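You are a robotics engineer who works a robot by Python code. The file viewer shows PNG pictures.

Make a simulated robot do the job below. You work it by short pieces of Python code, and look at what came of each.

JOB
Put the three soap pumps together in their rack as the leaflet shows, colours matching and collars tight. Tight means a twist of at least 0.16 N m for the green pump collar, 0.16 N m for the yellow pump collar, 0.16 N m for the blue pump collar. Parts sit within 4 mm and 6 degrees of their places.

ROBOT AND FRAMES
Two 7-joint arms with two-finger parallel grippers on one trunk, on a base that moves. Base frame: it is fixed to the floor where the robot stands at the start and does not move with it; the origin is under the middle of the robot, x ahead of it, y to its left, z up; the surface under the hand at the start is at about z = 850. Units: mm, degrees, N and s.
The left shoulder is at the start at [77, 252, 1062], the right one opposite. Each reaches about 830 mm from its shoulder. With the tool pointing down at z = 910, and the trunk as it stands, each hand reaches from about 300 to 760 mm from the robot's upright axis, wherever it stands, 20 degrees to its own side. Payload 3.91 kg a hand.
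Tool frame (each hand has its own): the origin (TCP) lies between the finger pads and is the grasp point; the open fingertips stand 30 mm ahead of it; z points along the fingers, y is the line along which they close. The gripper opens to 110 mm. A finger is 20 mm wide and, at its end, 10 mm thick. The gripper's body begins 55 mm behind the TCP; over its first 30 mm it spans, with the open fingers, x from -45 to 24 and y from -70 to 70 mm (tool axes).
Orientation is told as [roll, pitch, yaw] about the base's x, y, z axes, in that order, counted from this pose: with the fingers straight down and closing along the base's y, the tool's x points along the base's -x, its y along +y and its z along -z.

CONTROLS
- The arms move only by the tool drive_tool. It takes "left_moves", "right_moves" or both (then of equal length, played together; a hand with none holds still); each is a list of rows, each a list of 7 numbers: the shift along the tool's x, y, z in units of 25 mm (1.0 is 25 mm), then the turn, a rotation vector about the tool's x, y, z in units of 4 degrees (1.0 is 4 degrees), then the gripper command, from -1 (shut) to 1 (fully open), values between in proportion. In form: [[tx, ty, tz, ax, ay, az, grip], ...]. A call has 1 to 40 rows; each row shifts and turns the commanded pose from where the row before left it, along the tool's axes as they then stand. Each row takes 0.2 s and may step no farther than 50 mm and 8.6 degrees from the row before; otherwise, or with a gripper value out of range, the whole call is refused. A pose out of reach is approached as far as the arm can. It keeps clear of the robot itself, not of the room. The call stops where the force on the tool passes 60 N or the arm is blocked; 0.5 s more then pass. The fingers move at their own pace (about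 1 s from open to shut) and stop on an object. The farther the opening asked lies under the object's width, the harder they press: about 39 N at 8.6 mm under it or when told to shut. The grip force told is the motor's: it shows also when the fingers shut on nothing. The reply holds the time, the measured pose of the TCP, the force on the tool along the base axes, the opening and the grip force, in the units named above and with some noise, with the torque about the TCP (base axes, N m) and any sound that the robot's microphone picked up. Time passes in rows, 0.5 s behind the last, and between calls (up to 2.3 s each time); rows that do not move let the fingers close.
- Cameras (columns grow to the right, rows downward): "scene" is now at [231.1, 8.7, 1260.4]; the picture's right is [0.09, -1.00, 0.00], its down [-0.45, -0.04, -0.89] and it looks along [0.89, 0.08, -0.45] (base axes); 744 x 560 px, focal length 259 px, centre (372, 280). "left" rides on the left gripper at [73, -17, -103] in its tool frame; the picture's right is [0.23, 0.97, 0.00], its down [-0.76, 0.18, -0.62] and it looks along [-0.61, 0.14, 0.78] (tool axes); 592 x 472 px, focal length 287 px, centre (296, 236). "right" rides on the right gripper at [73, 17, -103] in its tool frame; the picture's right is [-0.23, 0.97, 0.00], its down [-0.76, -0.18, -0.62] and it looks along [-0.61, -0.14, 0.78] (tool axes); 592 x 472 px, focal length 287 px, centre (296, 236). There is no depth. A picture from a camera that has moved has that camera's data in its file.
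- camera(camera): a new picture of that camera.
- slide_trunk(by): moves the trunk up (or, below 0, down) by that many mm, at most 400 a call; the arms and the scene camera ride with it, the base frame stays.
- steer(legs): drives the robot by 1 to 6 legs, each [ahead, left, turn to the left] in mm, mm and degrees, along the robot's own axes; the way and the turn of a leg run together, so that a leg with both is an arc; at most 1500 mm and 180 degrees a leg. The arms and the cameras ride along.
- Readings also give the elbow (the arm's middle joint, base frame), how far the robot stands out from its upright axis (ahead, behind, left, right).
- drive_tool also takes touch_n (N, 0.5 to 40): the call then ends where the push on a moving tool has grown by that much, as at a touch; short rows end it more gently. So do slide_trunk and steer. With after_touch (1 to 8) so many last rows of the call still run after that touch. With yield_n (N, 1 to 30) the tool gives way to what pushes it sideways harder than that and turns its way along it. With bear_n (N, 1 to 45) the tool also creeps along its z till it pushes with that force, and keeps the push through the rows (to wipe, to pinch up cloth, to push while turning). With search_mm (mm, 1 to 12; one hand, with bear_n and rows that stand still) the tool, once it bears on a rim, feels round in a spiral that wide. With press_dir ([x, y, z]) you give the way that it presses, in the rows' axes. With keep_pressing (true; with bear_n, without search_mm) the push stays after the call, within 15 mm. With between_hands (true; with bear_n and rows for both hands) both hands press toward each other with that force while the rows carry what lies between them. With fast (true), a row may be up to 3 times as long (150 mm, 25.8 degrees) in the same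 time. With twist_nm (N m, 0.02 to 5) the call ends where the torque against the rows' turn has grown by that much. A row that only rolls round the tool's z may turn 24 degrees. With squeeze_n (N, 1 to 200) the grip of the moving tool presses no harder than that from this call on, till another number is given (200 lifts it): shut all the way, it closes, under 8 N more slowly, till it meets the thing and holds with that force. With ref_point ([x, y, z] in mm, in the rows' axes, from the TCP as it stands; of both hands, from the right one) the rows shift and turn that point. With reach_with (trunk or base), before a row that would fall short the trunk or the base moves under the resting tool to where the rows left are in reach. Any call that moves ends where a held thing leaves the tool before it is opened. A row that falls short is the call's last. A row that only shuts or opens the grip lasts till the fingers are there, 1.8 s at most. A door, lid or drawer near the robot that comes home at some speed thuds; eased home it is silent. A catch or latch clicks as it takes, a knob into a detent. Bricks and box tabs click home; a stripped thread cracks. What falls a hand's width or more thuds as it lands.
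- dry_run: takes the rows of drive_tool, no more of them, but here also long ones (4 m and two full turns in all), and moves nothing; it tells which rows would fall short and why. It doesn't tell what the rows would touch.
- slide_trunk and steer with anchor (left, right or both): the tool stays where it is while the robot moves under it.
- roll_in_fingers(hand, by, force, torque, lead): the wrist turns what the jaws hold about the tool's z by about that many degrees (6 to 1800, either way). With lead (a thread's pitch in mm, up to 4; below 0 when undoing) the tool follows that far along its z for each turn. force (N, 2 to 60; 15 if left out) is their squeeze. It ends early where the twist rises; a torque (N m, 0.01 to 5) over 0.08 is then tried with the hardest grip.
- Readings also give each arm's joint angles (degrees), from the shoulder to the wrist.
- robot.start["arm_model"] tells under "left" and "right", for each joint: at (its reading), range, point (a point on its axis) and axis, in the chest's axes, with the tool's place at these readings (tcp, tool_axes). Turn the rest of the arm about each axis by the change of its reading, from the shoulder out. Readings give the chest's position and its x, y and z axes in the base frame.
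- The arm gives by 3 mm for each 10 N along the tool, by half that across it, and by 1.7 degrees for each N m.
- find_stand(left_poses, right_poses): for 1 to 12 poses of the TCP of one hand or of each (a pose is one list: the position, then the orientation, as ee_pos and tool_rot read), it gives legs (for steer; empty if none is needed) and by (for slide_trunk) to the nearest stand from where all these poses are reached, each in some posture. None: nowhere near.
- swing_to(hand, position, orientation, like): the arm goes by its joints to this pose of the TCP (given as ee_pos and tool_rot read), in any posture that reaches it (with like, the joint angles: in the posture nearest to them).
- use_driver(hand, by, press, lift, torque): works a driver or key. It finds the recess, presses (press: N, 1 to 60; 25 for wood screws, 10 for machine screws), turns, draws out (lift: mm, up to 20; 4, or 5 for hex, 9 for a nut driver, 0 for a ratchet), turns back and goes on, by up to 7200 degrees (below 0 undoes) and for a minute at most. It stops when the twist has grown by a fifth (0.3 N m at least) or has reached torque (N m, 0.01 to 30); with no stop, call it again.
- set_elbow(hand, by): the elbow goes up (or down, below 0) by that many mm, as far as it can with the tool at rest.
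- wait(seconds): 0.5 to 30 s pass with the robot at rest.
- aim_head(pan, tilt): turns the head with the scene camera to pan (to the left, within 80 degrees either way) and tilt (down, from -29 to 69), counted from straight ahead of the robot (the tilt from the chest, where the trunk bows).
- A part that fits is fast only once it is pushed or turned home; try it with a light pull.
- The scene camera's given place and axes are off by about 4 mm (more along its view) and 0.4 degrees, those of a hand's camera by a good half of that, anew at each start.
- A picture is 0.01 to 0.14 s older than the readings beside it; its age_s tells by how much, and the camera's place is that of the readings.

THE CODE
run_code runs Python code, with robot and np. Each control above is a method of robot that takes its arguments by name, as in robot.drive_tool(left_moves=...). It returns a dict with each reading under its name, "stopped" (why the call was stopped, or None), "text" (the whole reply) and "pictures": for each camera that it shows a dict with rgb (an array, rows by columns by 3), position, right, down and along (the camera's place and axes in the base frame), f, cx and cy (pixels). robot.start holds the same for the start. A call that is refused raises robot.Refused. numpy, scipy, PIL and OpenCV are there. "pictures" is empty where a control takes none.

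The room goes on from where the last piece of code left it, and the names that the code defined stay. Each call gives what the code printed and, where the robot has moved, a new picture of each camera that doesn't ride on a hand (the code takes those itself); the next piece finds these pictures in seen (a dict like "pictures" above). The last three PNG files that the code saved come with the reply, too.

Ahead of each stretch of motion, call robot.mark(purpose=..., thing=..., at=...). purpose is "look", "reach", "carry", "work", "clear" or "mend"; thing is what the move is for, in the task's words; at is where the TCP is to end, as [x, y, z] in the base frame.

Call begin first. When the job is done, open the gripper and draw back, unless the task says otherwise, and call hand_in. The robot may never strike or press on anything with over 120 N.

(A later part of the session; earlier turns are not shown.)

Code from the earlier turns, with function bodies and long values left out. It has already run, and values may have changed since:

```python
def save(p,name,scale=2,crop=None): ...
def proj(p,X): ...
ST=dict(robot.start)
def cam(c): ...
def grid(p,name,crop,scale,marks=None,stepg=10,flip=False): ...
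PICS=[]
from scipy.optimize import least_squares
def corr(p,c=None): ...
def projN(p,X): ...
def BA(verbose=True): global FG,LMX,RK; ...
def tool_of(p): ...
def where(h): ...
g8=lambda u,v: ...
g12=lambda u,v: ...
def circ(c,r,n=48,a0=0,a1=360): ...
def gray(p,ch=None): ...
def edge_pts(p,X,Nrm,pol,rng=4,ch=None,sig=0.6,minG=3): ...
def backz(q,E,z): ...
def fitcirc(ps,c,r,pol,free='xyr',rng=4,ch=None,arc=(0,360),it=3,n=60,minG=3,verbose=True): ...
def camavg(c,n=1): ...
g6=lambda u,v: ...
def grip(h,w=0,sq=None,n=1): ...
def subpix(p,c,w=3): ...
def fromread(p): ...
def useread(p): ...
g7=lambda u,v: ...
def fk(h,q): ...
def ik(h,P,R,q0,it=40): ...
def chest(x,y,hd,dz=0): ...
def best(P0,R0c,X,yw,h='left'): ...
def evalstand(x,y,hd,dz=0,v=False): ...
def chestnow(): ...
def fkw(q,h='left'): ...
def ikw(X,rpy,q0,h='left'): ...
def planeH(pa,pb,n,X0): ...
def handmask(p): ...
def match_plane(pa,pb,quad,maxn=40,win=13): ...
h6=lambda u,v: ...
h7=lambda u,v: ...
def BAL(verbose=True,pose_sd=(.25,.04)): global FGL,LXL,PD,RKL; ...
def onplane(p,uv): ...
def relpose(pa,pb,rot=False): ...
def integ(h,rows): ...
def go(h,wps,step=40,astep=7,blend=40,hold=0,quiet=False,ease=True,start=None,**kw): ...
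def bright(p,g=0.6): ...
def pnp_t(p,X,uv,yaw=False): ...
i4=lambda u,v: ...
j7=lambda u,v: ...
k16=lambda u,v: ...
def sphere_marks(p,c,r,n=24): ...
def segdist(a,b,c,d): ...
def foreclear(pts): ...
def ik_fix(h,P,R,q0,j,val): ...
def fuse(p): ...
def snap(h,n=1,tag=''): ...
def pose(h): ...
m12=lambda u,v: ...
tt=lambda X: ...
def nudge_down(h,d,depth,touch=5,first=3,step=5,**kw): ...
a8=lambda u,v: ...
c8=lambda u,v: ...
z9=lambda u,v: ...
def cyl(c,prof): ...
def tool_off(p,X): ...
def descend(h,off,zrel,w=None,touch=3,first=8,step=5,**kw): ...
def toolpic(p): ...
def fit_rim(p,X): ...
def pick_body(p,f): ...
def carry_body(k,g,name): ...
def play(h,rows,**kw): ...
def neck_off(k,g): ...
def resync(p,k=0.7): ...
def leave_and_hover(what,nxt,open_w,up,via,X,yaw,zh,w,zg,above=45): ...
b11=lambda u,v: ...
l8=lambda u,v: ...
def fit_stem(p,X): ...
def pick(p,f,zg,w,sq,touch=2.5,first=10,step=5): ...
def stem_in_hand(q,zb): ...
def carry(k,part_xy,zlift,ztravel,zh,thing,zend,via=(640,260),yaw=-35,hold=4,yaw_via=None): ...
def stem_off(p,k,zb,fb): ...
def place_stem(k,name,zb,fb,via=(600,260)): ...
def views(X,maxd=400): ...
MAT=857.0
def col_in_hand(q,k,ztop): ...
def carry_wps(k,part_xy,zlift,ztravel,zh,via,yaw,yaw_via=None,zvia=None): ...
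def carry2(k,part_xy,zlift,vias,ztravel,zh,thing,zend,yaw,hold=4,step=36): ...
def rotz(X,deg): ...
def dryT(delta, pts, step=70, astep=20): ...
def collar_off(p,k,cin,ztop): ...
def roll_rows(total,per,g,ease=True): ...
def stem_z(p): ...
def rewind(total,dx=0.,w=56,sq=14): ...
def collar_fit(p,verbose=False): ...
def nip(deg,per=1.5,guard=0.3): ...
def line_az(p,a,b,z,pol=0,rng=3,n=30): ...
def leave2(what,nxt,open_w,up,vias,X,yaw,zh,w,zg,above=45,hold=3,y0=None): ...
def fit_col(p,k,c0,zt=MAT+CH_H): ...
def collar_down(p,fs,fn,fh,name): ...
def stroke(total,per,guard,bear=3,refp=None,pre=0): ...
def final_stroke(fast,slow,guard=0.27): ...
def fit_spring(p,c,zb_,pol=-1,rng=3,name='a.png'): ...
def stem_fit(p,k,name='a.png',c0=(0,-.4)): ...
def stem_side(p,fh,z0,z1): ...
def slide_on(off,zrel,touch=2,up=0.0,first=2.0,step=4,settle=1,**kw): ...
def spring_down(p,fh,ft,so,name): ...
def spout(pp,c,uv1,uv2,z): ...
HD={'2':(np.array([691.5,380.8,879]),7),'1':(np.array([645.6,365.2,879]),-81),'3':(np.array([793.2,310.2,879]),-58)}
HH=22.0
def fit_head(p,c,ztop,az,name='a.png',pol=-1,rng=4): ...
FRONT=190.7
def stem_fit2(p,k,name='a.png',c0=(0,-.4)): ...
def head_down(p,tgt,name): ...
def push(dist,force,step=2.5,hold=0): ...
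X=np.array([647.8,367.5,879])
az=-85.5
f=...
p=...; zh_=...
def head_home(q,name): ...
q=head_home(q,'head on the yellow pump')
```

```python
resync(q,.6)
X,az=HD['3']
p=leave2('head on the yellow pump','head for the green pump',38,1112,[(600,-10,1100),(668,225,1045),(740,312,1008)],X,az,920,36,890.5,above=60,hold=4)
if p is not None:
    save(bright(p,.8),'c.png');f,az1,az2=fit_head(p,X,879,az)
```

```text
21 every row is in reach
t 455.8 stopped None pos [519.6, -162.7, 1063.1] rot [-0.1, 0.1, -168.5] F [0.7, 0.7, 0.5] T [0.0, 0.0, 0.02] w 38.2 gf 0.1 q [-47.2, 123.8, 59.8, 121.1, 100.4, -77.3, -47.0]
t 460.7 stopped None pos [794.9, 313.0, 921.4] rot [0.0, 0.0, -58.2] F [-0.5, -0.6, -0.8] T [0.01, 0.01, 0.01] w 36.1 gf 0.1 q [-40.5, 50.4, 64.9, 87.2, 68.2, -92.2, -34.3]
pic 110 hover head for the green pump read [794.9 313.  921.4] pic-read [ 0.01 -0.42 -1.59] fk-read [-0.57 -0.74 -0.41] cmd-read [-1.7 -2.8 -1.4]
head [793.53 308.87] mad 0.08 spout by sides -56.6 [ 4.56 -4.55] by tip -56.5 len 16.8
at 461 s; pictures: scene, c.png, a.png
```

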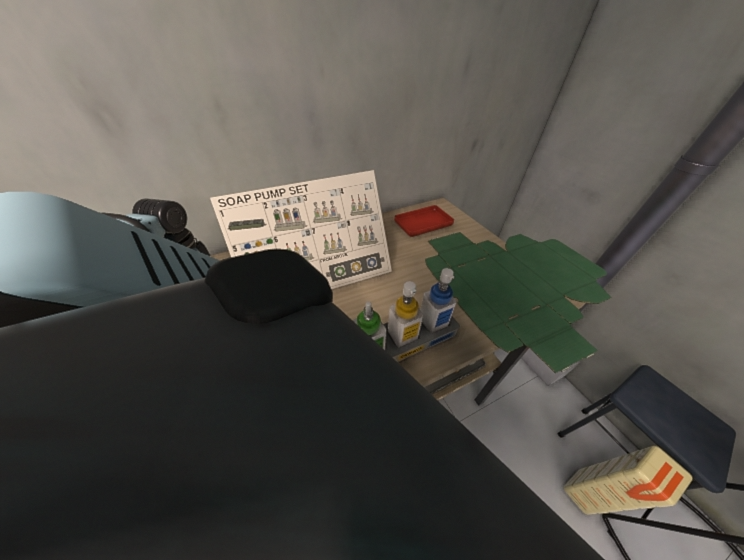

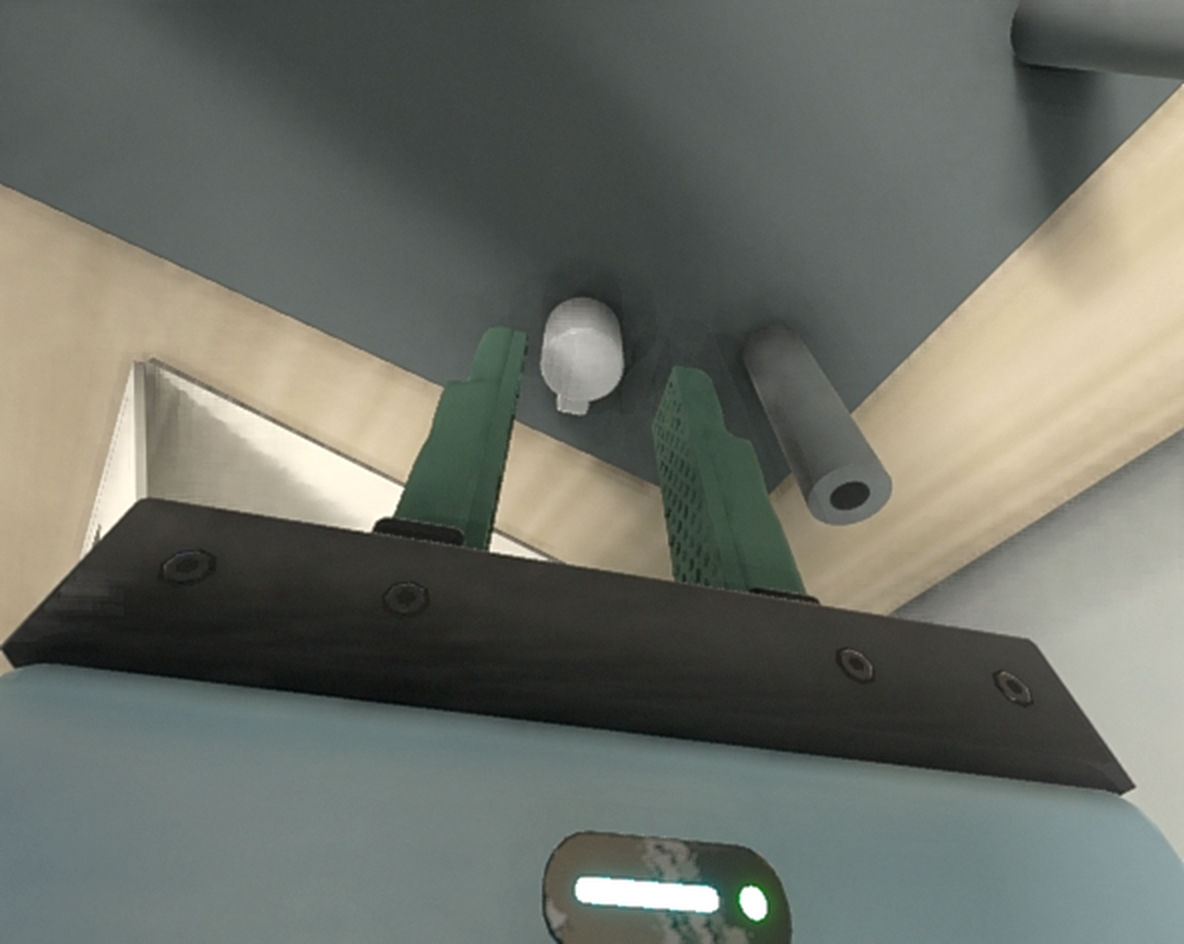

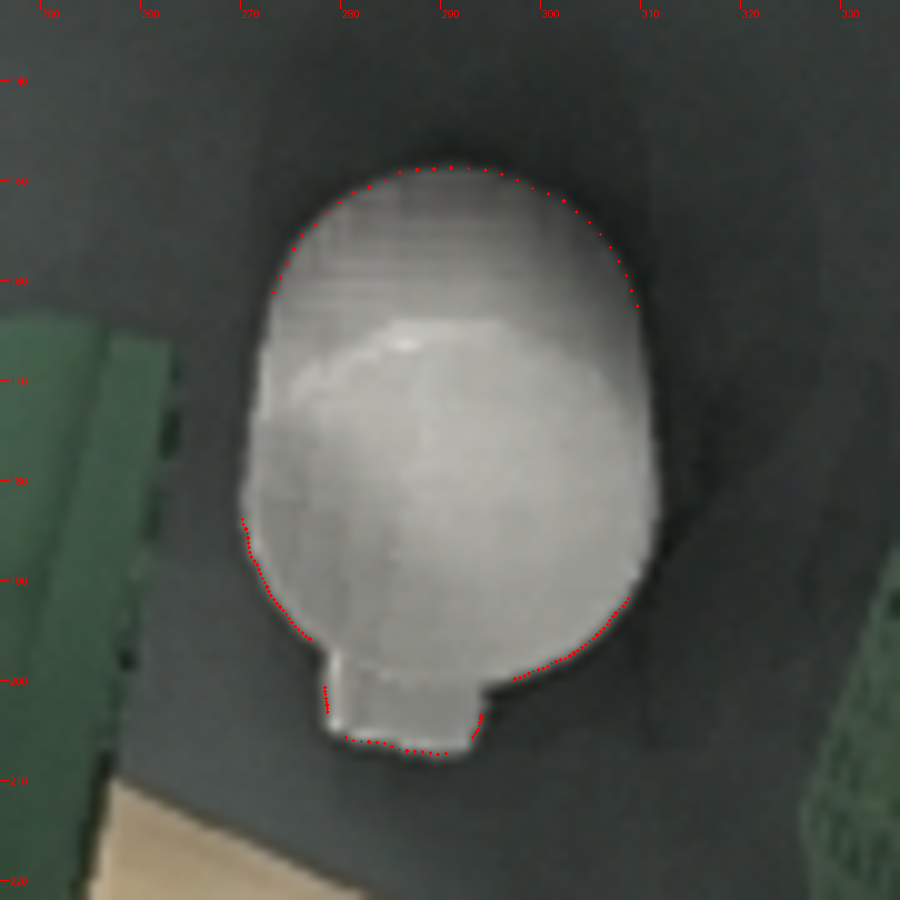

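```python
q=pick(p,f,891.5,35,22,touch=2.5,first=8,step=5)
if q is not None:
    zh_=879-q['tcp'][2];hin,ha1,ha2=fit_head(toolpic(q),[0,-.4],zh_,1.5,name='b.png');print(zh_)
    if abs(ha1-ha2)<3 and abs(ha1)<8 and 21<ST['left_width']<24:
        yaw=FRONT-(ha1+ha2)/2-360;print(yaw)
        p=carry2('G',hin[:2],972,[(735,310,1015),(660,195,1062),(580,0,1122)],1135,1101,'head for the green pump',1065,yaw,hold=5)
        if p is not None: fb1,fu,so=stem_fit2(p,'G')
```

```text
t 462.8 stopped None pos [794.2, 309.8, 890.0] rot [-0.2, 0.1, -57.8] F [0.1, -0.8, -0.2] T [-0.04, 0.02, 0.03] w 34.7 gf 0.1 q [-39.5, 50.4, 60.1, 85.6, 68.2, -87.7, -33.6]
t 464.0 stopped None pos [794.3, 309.7, 890.1] rot [-0.2, 0.1, -57.8] F [0.2, 0.8, -0.1] T [-0.02, 0.01, 0.0] w 22.4 gf 19.6 q [-39.5, 50.4, 60.1, 85.6, 68.2, -87.7, -33.6]
pic 111 held read [794.3 309.7 890.1] pic-read [ 0.87 -0.63 -0.36] fk-read [ 0.42 -0.76 -0.17] cmd-read [-1.32 -2.2   0.67]
head [-1.2  -0.37] mad 0.13 spout by sides 0.6 [ 4.63 -4.63] by tip 0.7 len 16.8
-10.92192682751704
-169.95760768236133
21 every row is in reach
t 469.1 stopped None pos [498.0, -75.6, 1101.8] rot [-0.1, 0.1, -169.6] F [-0.1, -0.6, 0.2] T [-0.02, 0.02, -0.02] w 22.1 gf 18.6 q [-46.8, 109.0, 72.6, 137.5, 103.2, -90.1, -42.7]
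pic 112 head for the green pump hover read [ 498.   -75.6 1101.8] pic-read [ 0.83 -1.89 -1.17] fk-read [ 1.05 -0.95 -0.21] cmd-read [ 0.68 -2.57 -0.8 ]
circle [  -0.73    2.04 -124.44   22.9 ] n [59] mad 0.145
circle [  -1.31    1.95 -105.44   22.9 ] n [46] mad 0.186
flanks [ 4.56 -6.53]
at 469 s; pictures: scene, b.png, a.png
```

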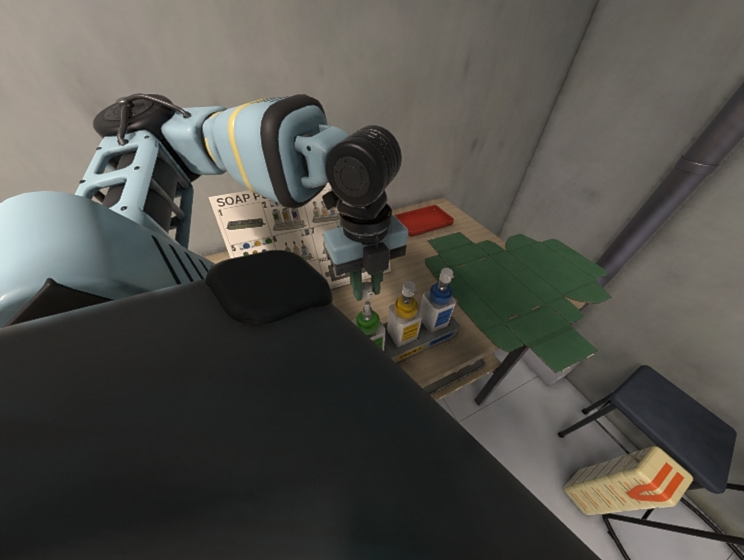

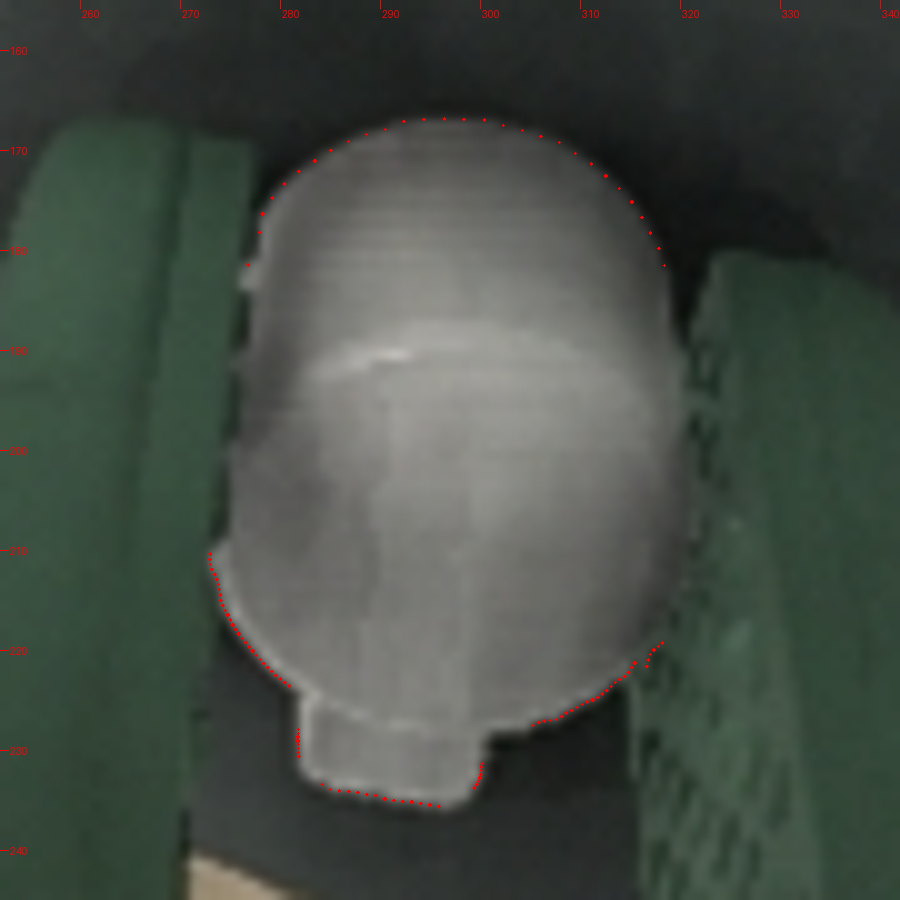

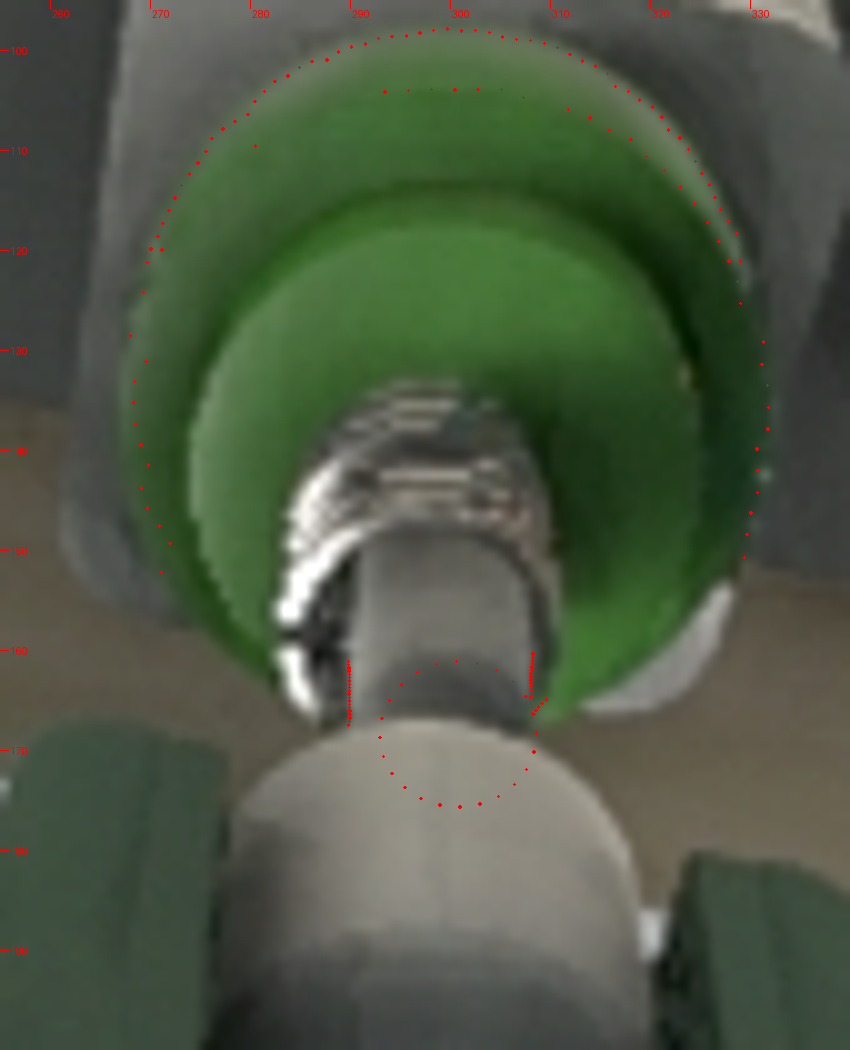

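```python
q=head_down(p,(-0.3,1.1),'head on green')
q=head_home(q,'head on the green pump')
```

```text
[-0.63 -1.12 -0.01] [ 0.06 -1.62 -0.34]
t 471.7 stopped stopped in row 10 (left hand): the force on the tool changed by as much as was asked; the commanded pose now lies on the row's line, as far along as the tool got pos [498.2, -78.6, 1074.0] rot [-0.1, 0.1, -169.6] F [-0.5, -0.3, -0.2] T [0.01, 0.04, 0.01] w 22.1 gf 19.6 q [-44.1, 110.1, 62.6, 138.1, 98.8, -84.1, -42.6]
pic 113 head on green read [ 498.2  -78.6 1074. ] pic-read [ 0.72 -1.63 -0.84] fk-read [-0.32  0.43 -0.87] cmd-read [-0.15 -0.69 -0.57]
[ 498.33  -79.   1073.43] head bottom 1040.5070647016319
['stops so far: 1, the hardest at 65 N', "stopped in row 10 (left hand): the force on the tool changed by as much as was asked; the commanded pose now lies on the row's line, as far along as the tool got"]
t 473.9 stopped stopped in row 8 (left hand): the force on the tool changed by as much as was asked; the commanded pose now lies on the row's line, as far along as the tool got pos [498.0, -80.3, 1062.8] rot [-0.1, 0.1, -169.6] F [-0.2, -0.4, 0.8] T [-0.01, -0.03, -0.03] w 22.1 gf 18.6 q [-44.9, 110.4, 61.2, 138.0, 97.1, -82.7, -42.4]
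['head pan, tilt: [48.0, 44.9]', 'heard: snap', 'stops so far: 1, the hardest at 65 N', "stopped in row 8 (left hand): the force on the tool changed by as much as was asked; the commanded pose now lies on the row's line, as far along as the tool got"]
pic 114 head pushed read [ 498.   -80.3 1062.8] pic-read [ 1.75 -0.4   0.59] fk-read [0.47 0.69 0.27] cmd-read [0.05 1.01 0.29]
[ 498.74  -80.2  1063.09] head bottom 1030.1643105716944
at 474 s; pictures: scene, a.png, b.png
```

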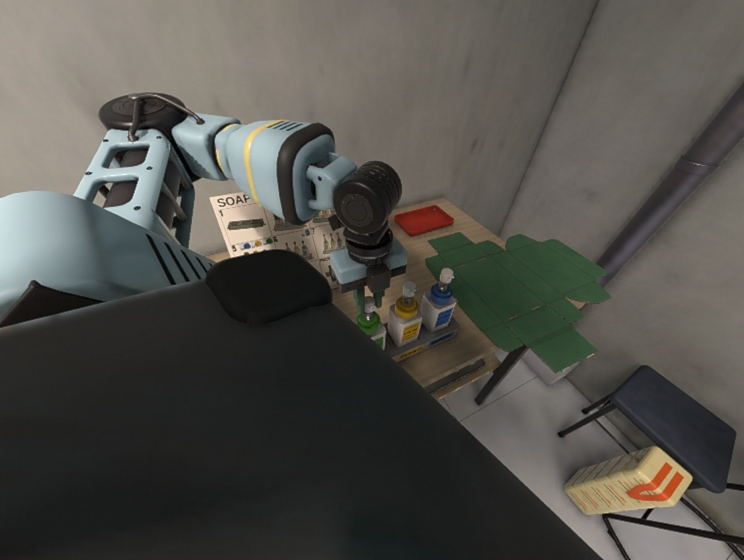

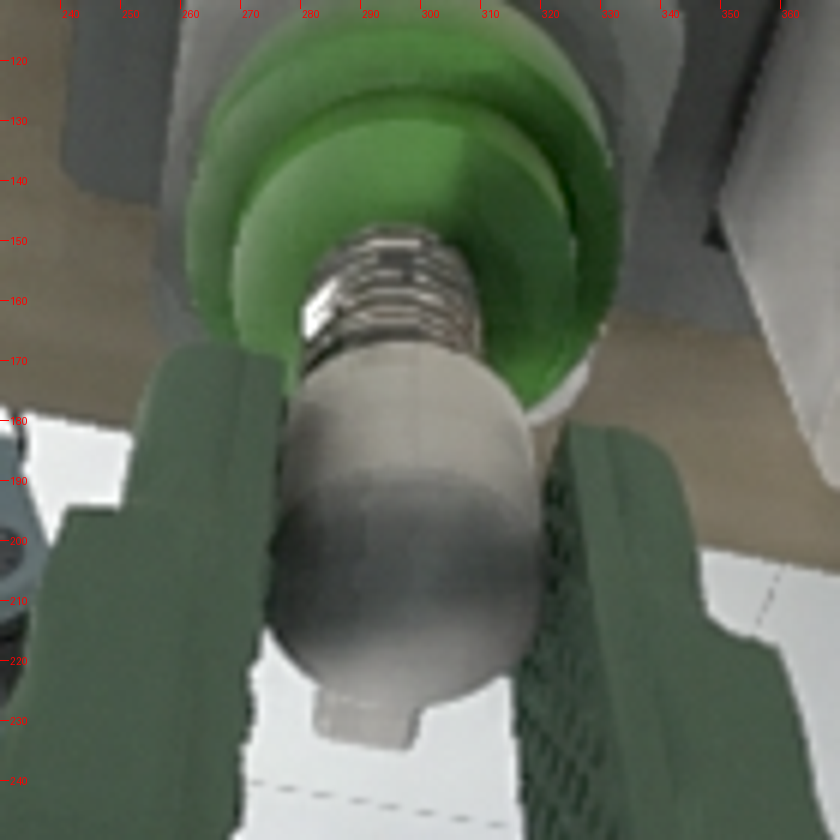

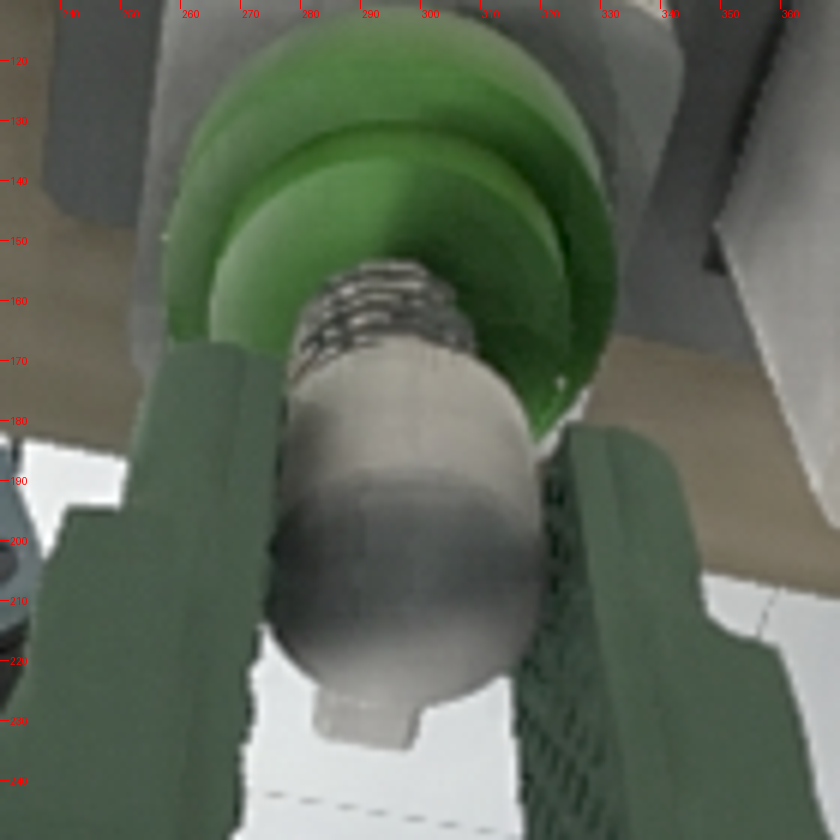

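```python
qH=q
CAP={'A':np.array([501,426,922.]),'B':np.array([521,348,922.]),'C':np.array([659,442,922.])}
for k_ in CAP: print(k_,views(CAP[k_],260))
grid(bright(PICS[100],1),'a.png',(370,105,530,265),6)
grid(bright(PICS[72],.8),'b.png',(380,5,575,170),5)
grid(bright(PICS[79],.7),'c.png',(20,40,200,270),5)
```

```text
A [(163, 54, 179, 248), (171, 79, 72, 231), (191, 53, 209, 212)]
B [(127, 72, 498, 87), (214, 80, 69, 385), (225, 54, 94, 305), (229, 79, 100, 329), (244, 53, 133, 266)]
C [(78, 106, 452, 61), (106, 105, 418, 35), (116, 46, 249, 56), (117, 101, 498, 254), (136, 100, 465, 208), (155, 45, 261, 38), (164, 50, 209, 257), (165, 80, 382, 370), (177, 87, 235, 389), (183, 79, 365, 312), (190, 49, 221, 213), (191, 86, 249, 348)]
at 474 s; pictures: a.png, b.png, c.png
```

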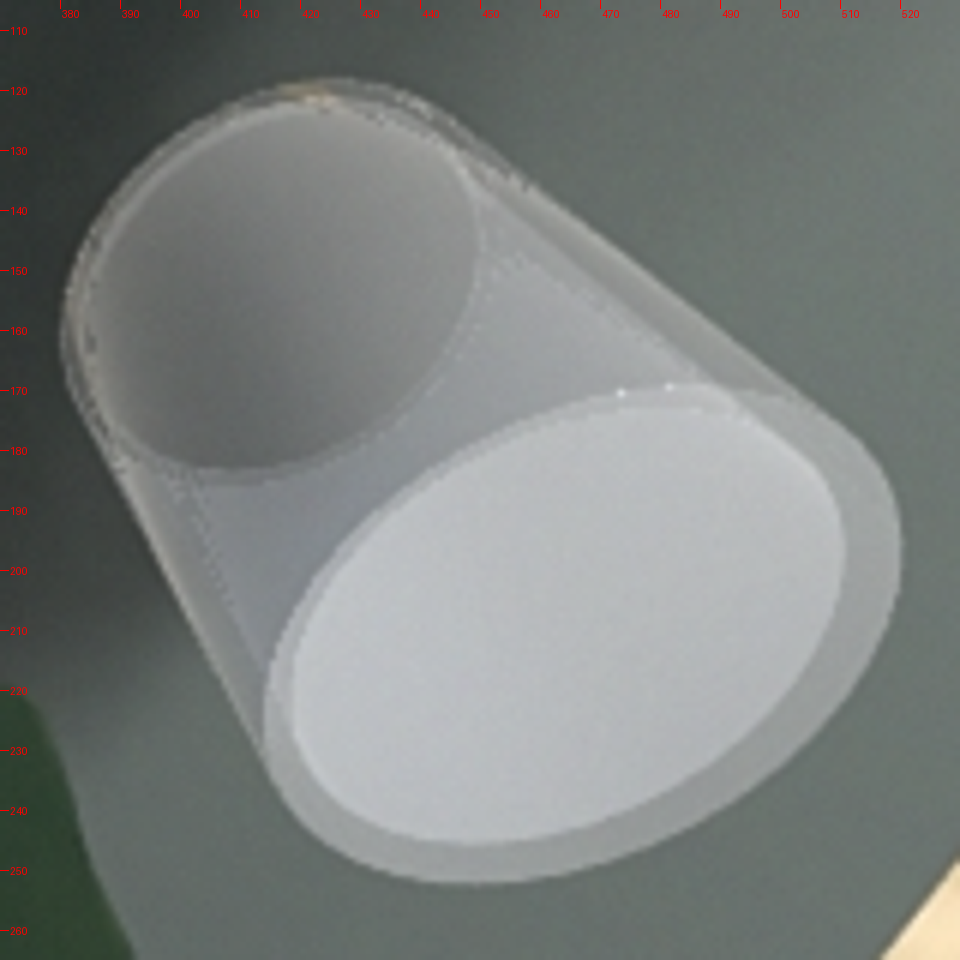

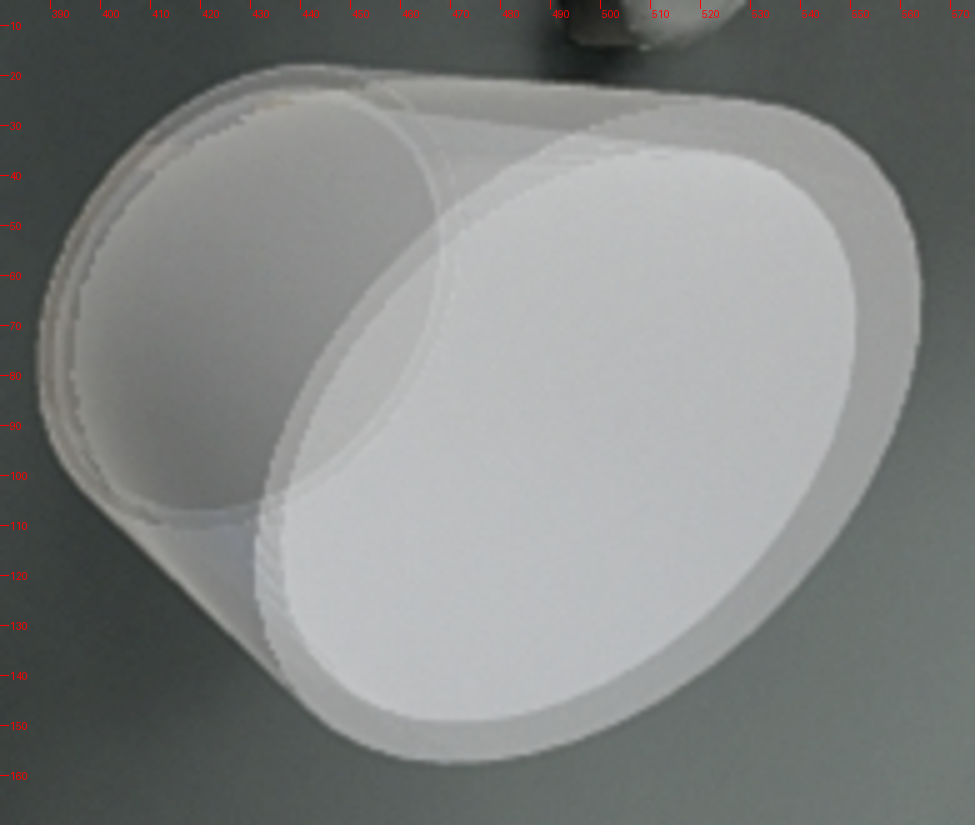

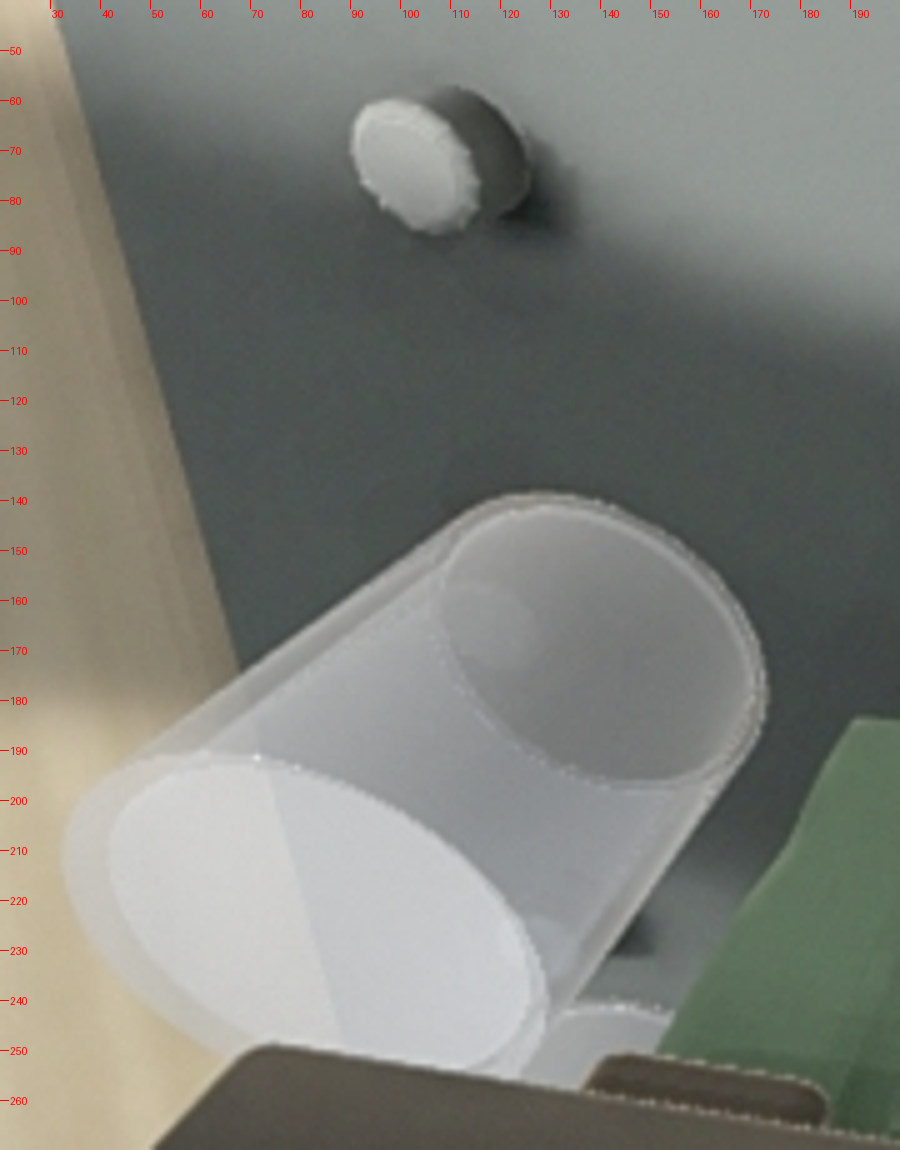

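```python
def fit_cap(ps,c,r=21.0,zt=921.,zb_=MAT,free='xyrz',rng=8,arcb=(-70,70),arct=(110,250),pol=-1,name=None,it=4):
    if isinstance(ps,dict): ps=[ps]
    v=dict(x=c[0],y=c[1],r=r,z=zt,b=zb_);qs=[corr(p) for p in ps]
    for k in range(it):
        obs=[]
        for p,q in zip(ps,qs):
            for key,arc in (('b',arcb),('z',arct)):
                if arc is None: continue
                cc=np.array([v['x'],v['y'],v[key]]);a=np.degrees(np.arctan2(*(p['position']-cc)[[1,0]]))
                rr=v['r']+(rng*.15 if k==0 else 0.2)
                X=circ(cc,rr,50,a+arc[0],a+arc[1]);uv=projN(q,X);ok=(uv[:,0]>8)&(uv[:,0]<584)&(uv[:,1]>8)&(uv[:,1]<248+(uv[:,0]-72)*.16-6)
                if ok.sum()<5: continue
                E=edge_pts(p,X[ok],((X-cc)/rr)[ok],pol,rng if k==0 else 2,None,minG=1.5)
                if len(E): obs.append((q,E,key))
        def res(x):
            w=dict(v);w.update(zip(free,x))
            return np.concatenate([np.linalg.norm(backz(q,E,w[key])[:,:2]-[w['x'],w['y']],axis=1)-w['r'] for q,E,key in obs])
        o=least_squares(res,[v[f] for f in free],loss='cauchy',f_scale=.25);v.update(zip(free,o.x))
    print({k:round(float(x),2) for k,x in v.items()},'mad',np.median(np.abs(o.fun)).round(2),[len(E) for _,E,_ in obs])
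    if name:
        u,vv=proj(qs[0],[v['x'],v['y'],(v['z']+v['b'])/2]);grid(bright(ps[0],.8),name,(max(u-90,0),max(vv-90,0),min(u+90,592),vv+90),5,marks=[E for q,E,_ in obs if q is qs[0]])
    return v
vC=fit_cap([PICS[i] for i in (100,101,105,45)],CAP['C'],name='a.png')
vB=fit_cap([PICS[i] for i in (72,105)],CAP['B'],r=vC['r'],zt=vC['z'],name='b.png')
vA=fit_cap([PICS[i] for i in (79,53,54)],CAP['A'],r=vC['r'],zt=vC['z'],free='xy',name='c.png')
```

```text
{'x': 662.51, 'y': 445.79, 'r': 20.95, 'z': 920.37, 'b': 857.0} mad 0.19 [50, 50, 50, 50, 25, 12, 50]
{'x': 524.91, 'y': 348.68, 'r': 21.37, 'z': 920.03, 'b': 857.0} mad 0.24 [32, 30, 50, 7]
{'x': 504.93, 'y': 427.68, 'r': 20.95, 'z': 920.37, 'b': 857.0} mad 0.29 [50, 16, 30, 33, 40, 7]
at 474 s; pictures: a.png, b.png, c.png
```

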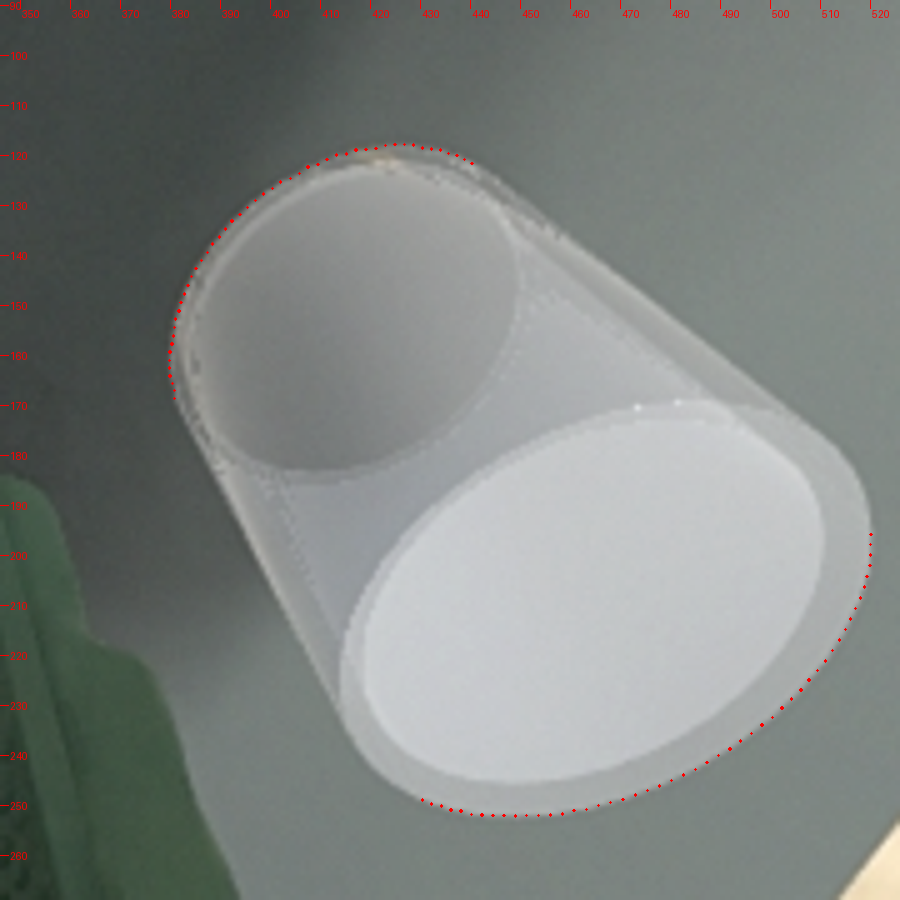

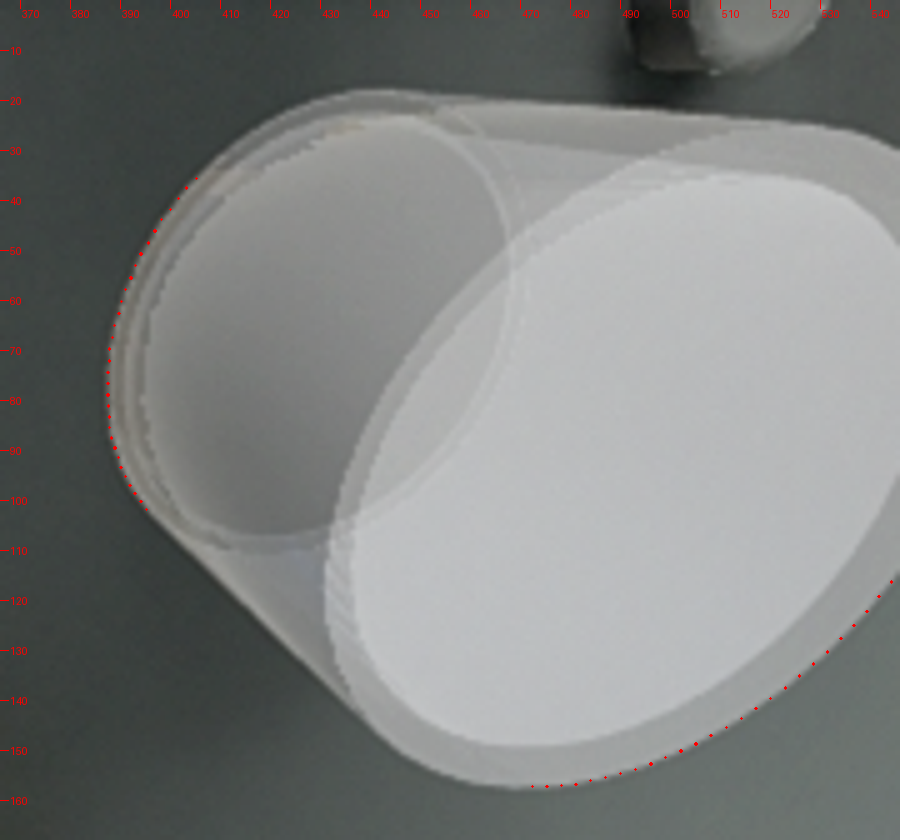

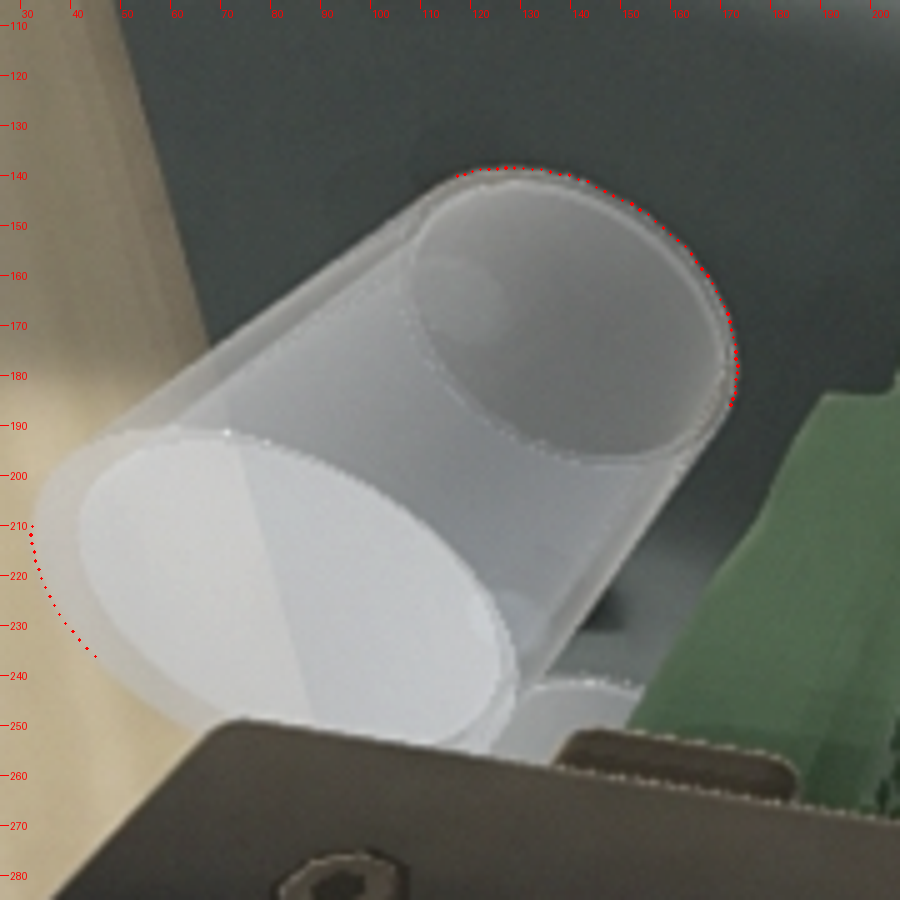

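```python
KR=21.0;KH=63.3
for k_,v in zip('CBA',(vC,vB,vA)): CAP[k_]=np.array([v['x'],v['y'],MAT+KH])
resync(qH,.6)
p=leave2('head on the green pump','cap for the blue pump',38,1112,[(590,20,1100),(645,220,1055)],CAP['C'],-79,962,60,915,above=48,hold=4)
if p is not None:
    save(bright(p,.8),'c.png');v=fit_cap(p,CAP['C'],r=KR,zt=MAT+KH,free='xyr',rng=6,name='a.png')
```

```text
20 every row is in reach
t 474.4 stopped None pos [499.0, -79.3, 1063.1] rot [-0.1, 0.1, -169.6] F [-0.1, 0.2, -0.4] T [-0.03, -0.02, 0.02] w 38.1 gf 0.0 q [-45.1, 110.4, 61.1, 138.1, 96.9, -82.6, -42.3]
t 479.1 stopped None pos [663.3, 446.8, 962.8] rot [0.3, 0.2, -79.0] F [-0.1, -0.2, 0.8] T [0.01, 0.03, -0.01] w 59.3 gf 0.1 q [-52.4, 25.3, 84.5, 102.0, 69.7, -98.9, -70.5]
pic 115 hover cap for the blue pump read [663.3 446.8 962.8] pic-read [-0.07  1.21 -1.15] fk-read [-0.68  0.85  0.07] cmd-read [-0.79 -1.01 -0.8 ]
{'x': 662.12, 'y': 446.35, 'r': 21.17, 'z': 920.3, 'b': 857.0} mad 0.05 [50, 50]
at 479 s; pictures: scene, c.png, a.png
```

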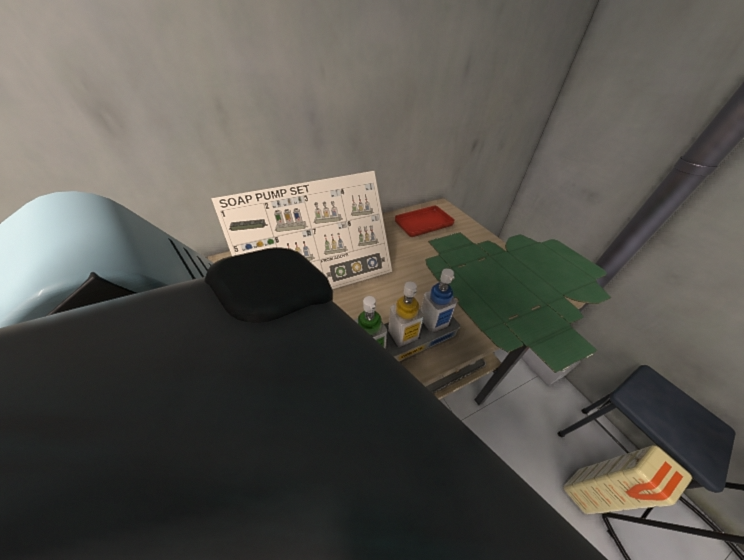

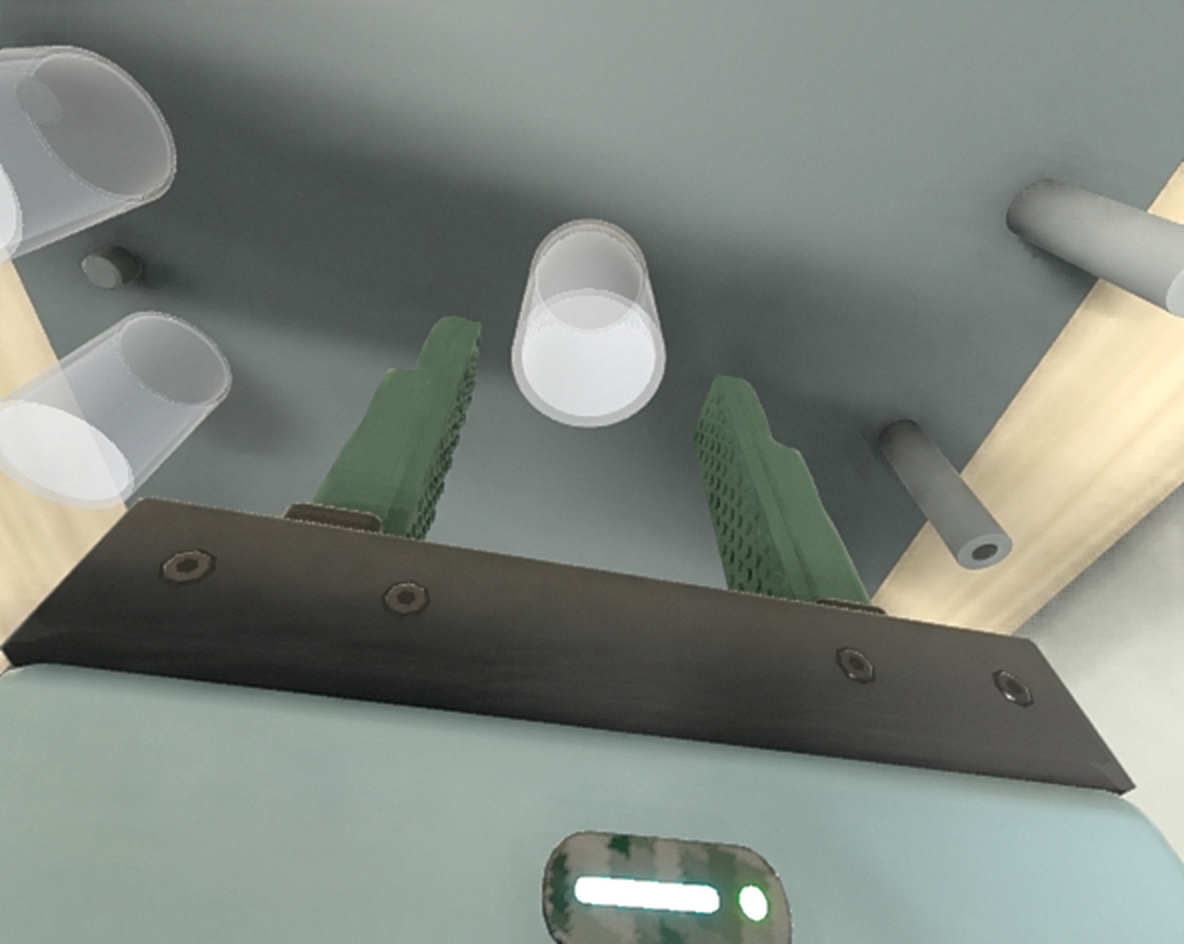

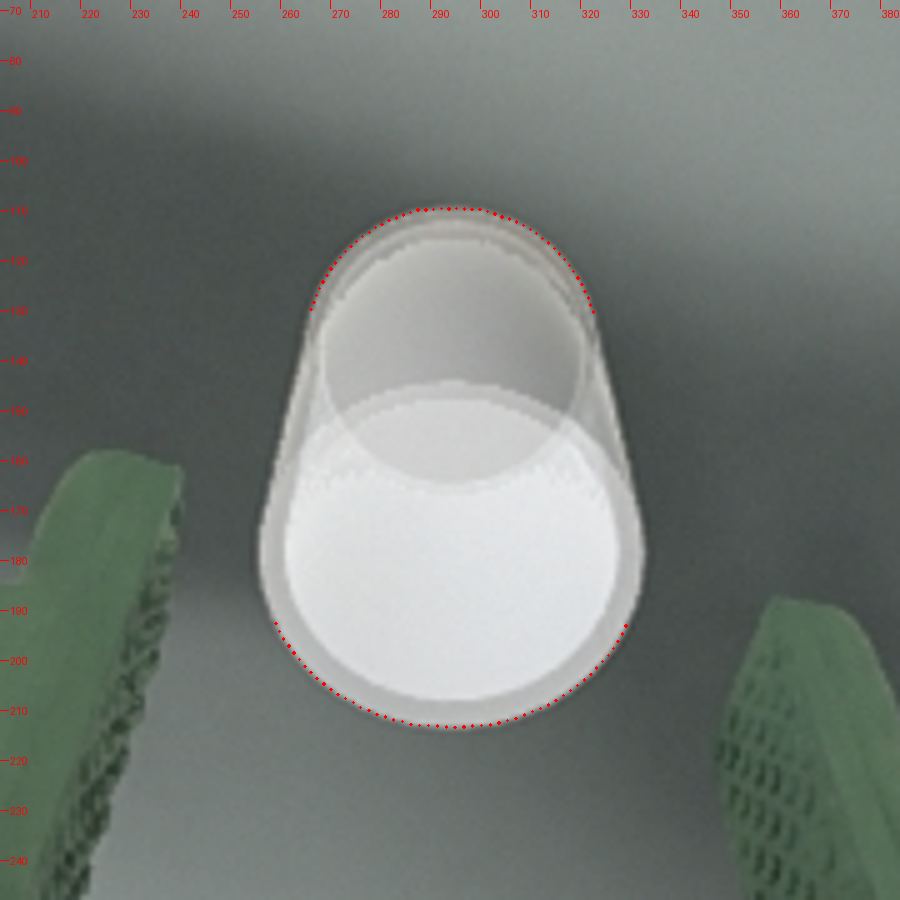

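```python
KR=21.15
def cap_in_hand(q,name='b.png'):
    zb_=MAT-q['tcp'][2]
    v=fit_cap(toolpic(q),[0,-.4],r=KR,zt=zb_+KH,zb_=zb_,free='xy',rng=6,arcb=(-70,70),arct=(135,225),name=name)
    v1=fit_cap(toolpic(q),[v['x'],v['y']],r=KR,zt=zb_+KH,zb_=zb_,free='xy',rng=2,arcb=(-70,70),arct=None)
    return np.array([v1['x'],v1['y']]),zb_,v
q=pick(p,np.array([v['x'],v['y'],920]),914,54,18,touch=2.5,first=10,step=6)
if q is not None:
    kin,zk,vv=cap_in_hand(q)
    if 40<ST['left_width']<44 and np.abs(kin).max()<3:
        p=carry2('B',kin,985,[(655,230,1065),(600,-50,1145)],1158,1126,'cap for the blue pump',1053,-79,hold=5)
        if p is not None: grid(bright(p,.8),'a.png',(240,70,355,200),8)
```

```text
t 481.8 stopped None pos [663.0, 446.5, 912.9] rot [0.2, 0.2, -79.0] F [-0.2, -0.6, -0.6] T [0.0, -0.03, 0.01] w 54.1 gf 0.1 q [-49.2, 24.3, 78.0, 99.1, 65.6, -93.4, -72.0]
t 483.1 stopped None pos [662.9, 446.8, 913.1] rot [0.3, 0.2, -79.0] F [-0.1, -0.1, 0.0] T [-0.04, -0.02, 0.04] w 40.9 gf 18.9 q [-49.2, 24.3, 78.0, 99.1, 65.6, -93.4, -72.0]
pic 116 held read [662.9 446.8 913.1] pic-read [-0.48 -0.5  -1.31] fk-read [ 0.24  0.15 -0.39] cmd-read [-0.57 -1.52  0.46]
{'x': 0.36, 'y': -0.51, 'r': 21.15, 'z': 7.77, 'b': -55.53} mad 0.09 [50, 50]
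{'x': 0.47, 'y': -0.56, 'r': 21.15, 'z': 7.77, 'b': -55.53} mad 0.02 [50]
27 every row is in reach
t 489.2 stopped None pos [533.6, -246.1, 1126.2] rot [0.1, 0.1, -79.2] F [-0.6, 0.6, -0.5] T [-0.01, 0.01, 0.0] w 40.9 gf 19.0 q [-51.4, 134.8, 71.8, 100.7, 106.5, -86.7, 35.1]
pic 117 cap for the blue pump hover read [ 533.6 -246.1 1126.2] pic-read [ 0.94 -1.49 -1.01] fk-read [ 1.41 -0.46  0.32] cmd-read [ 0.66 -4.23 -0.2 ]
at 489 s; pictures: scene, b.png, a.png
```

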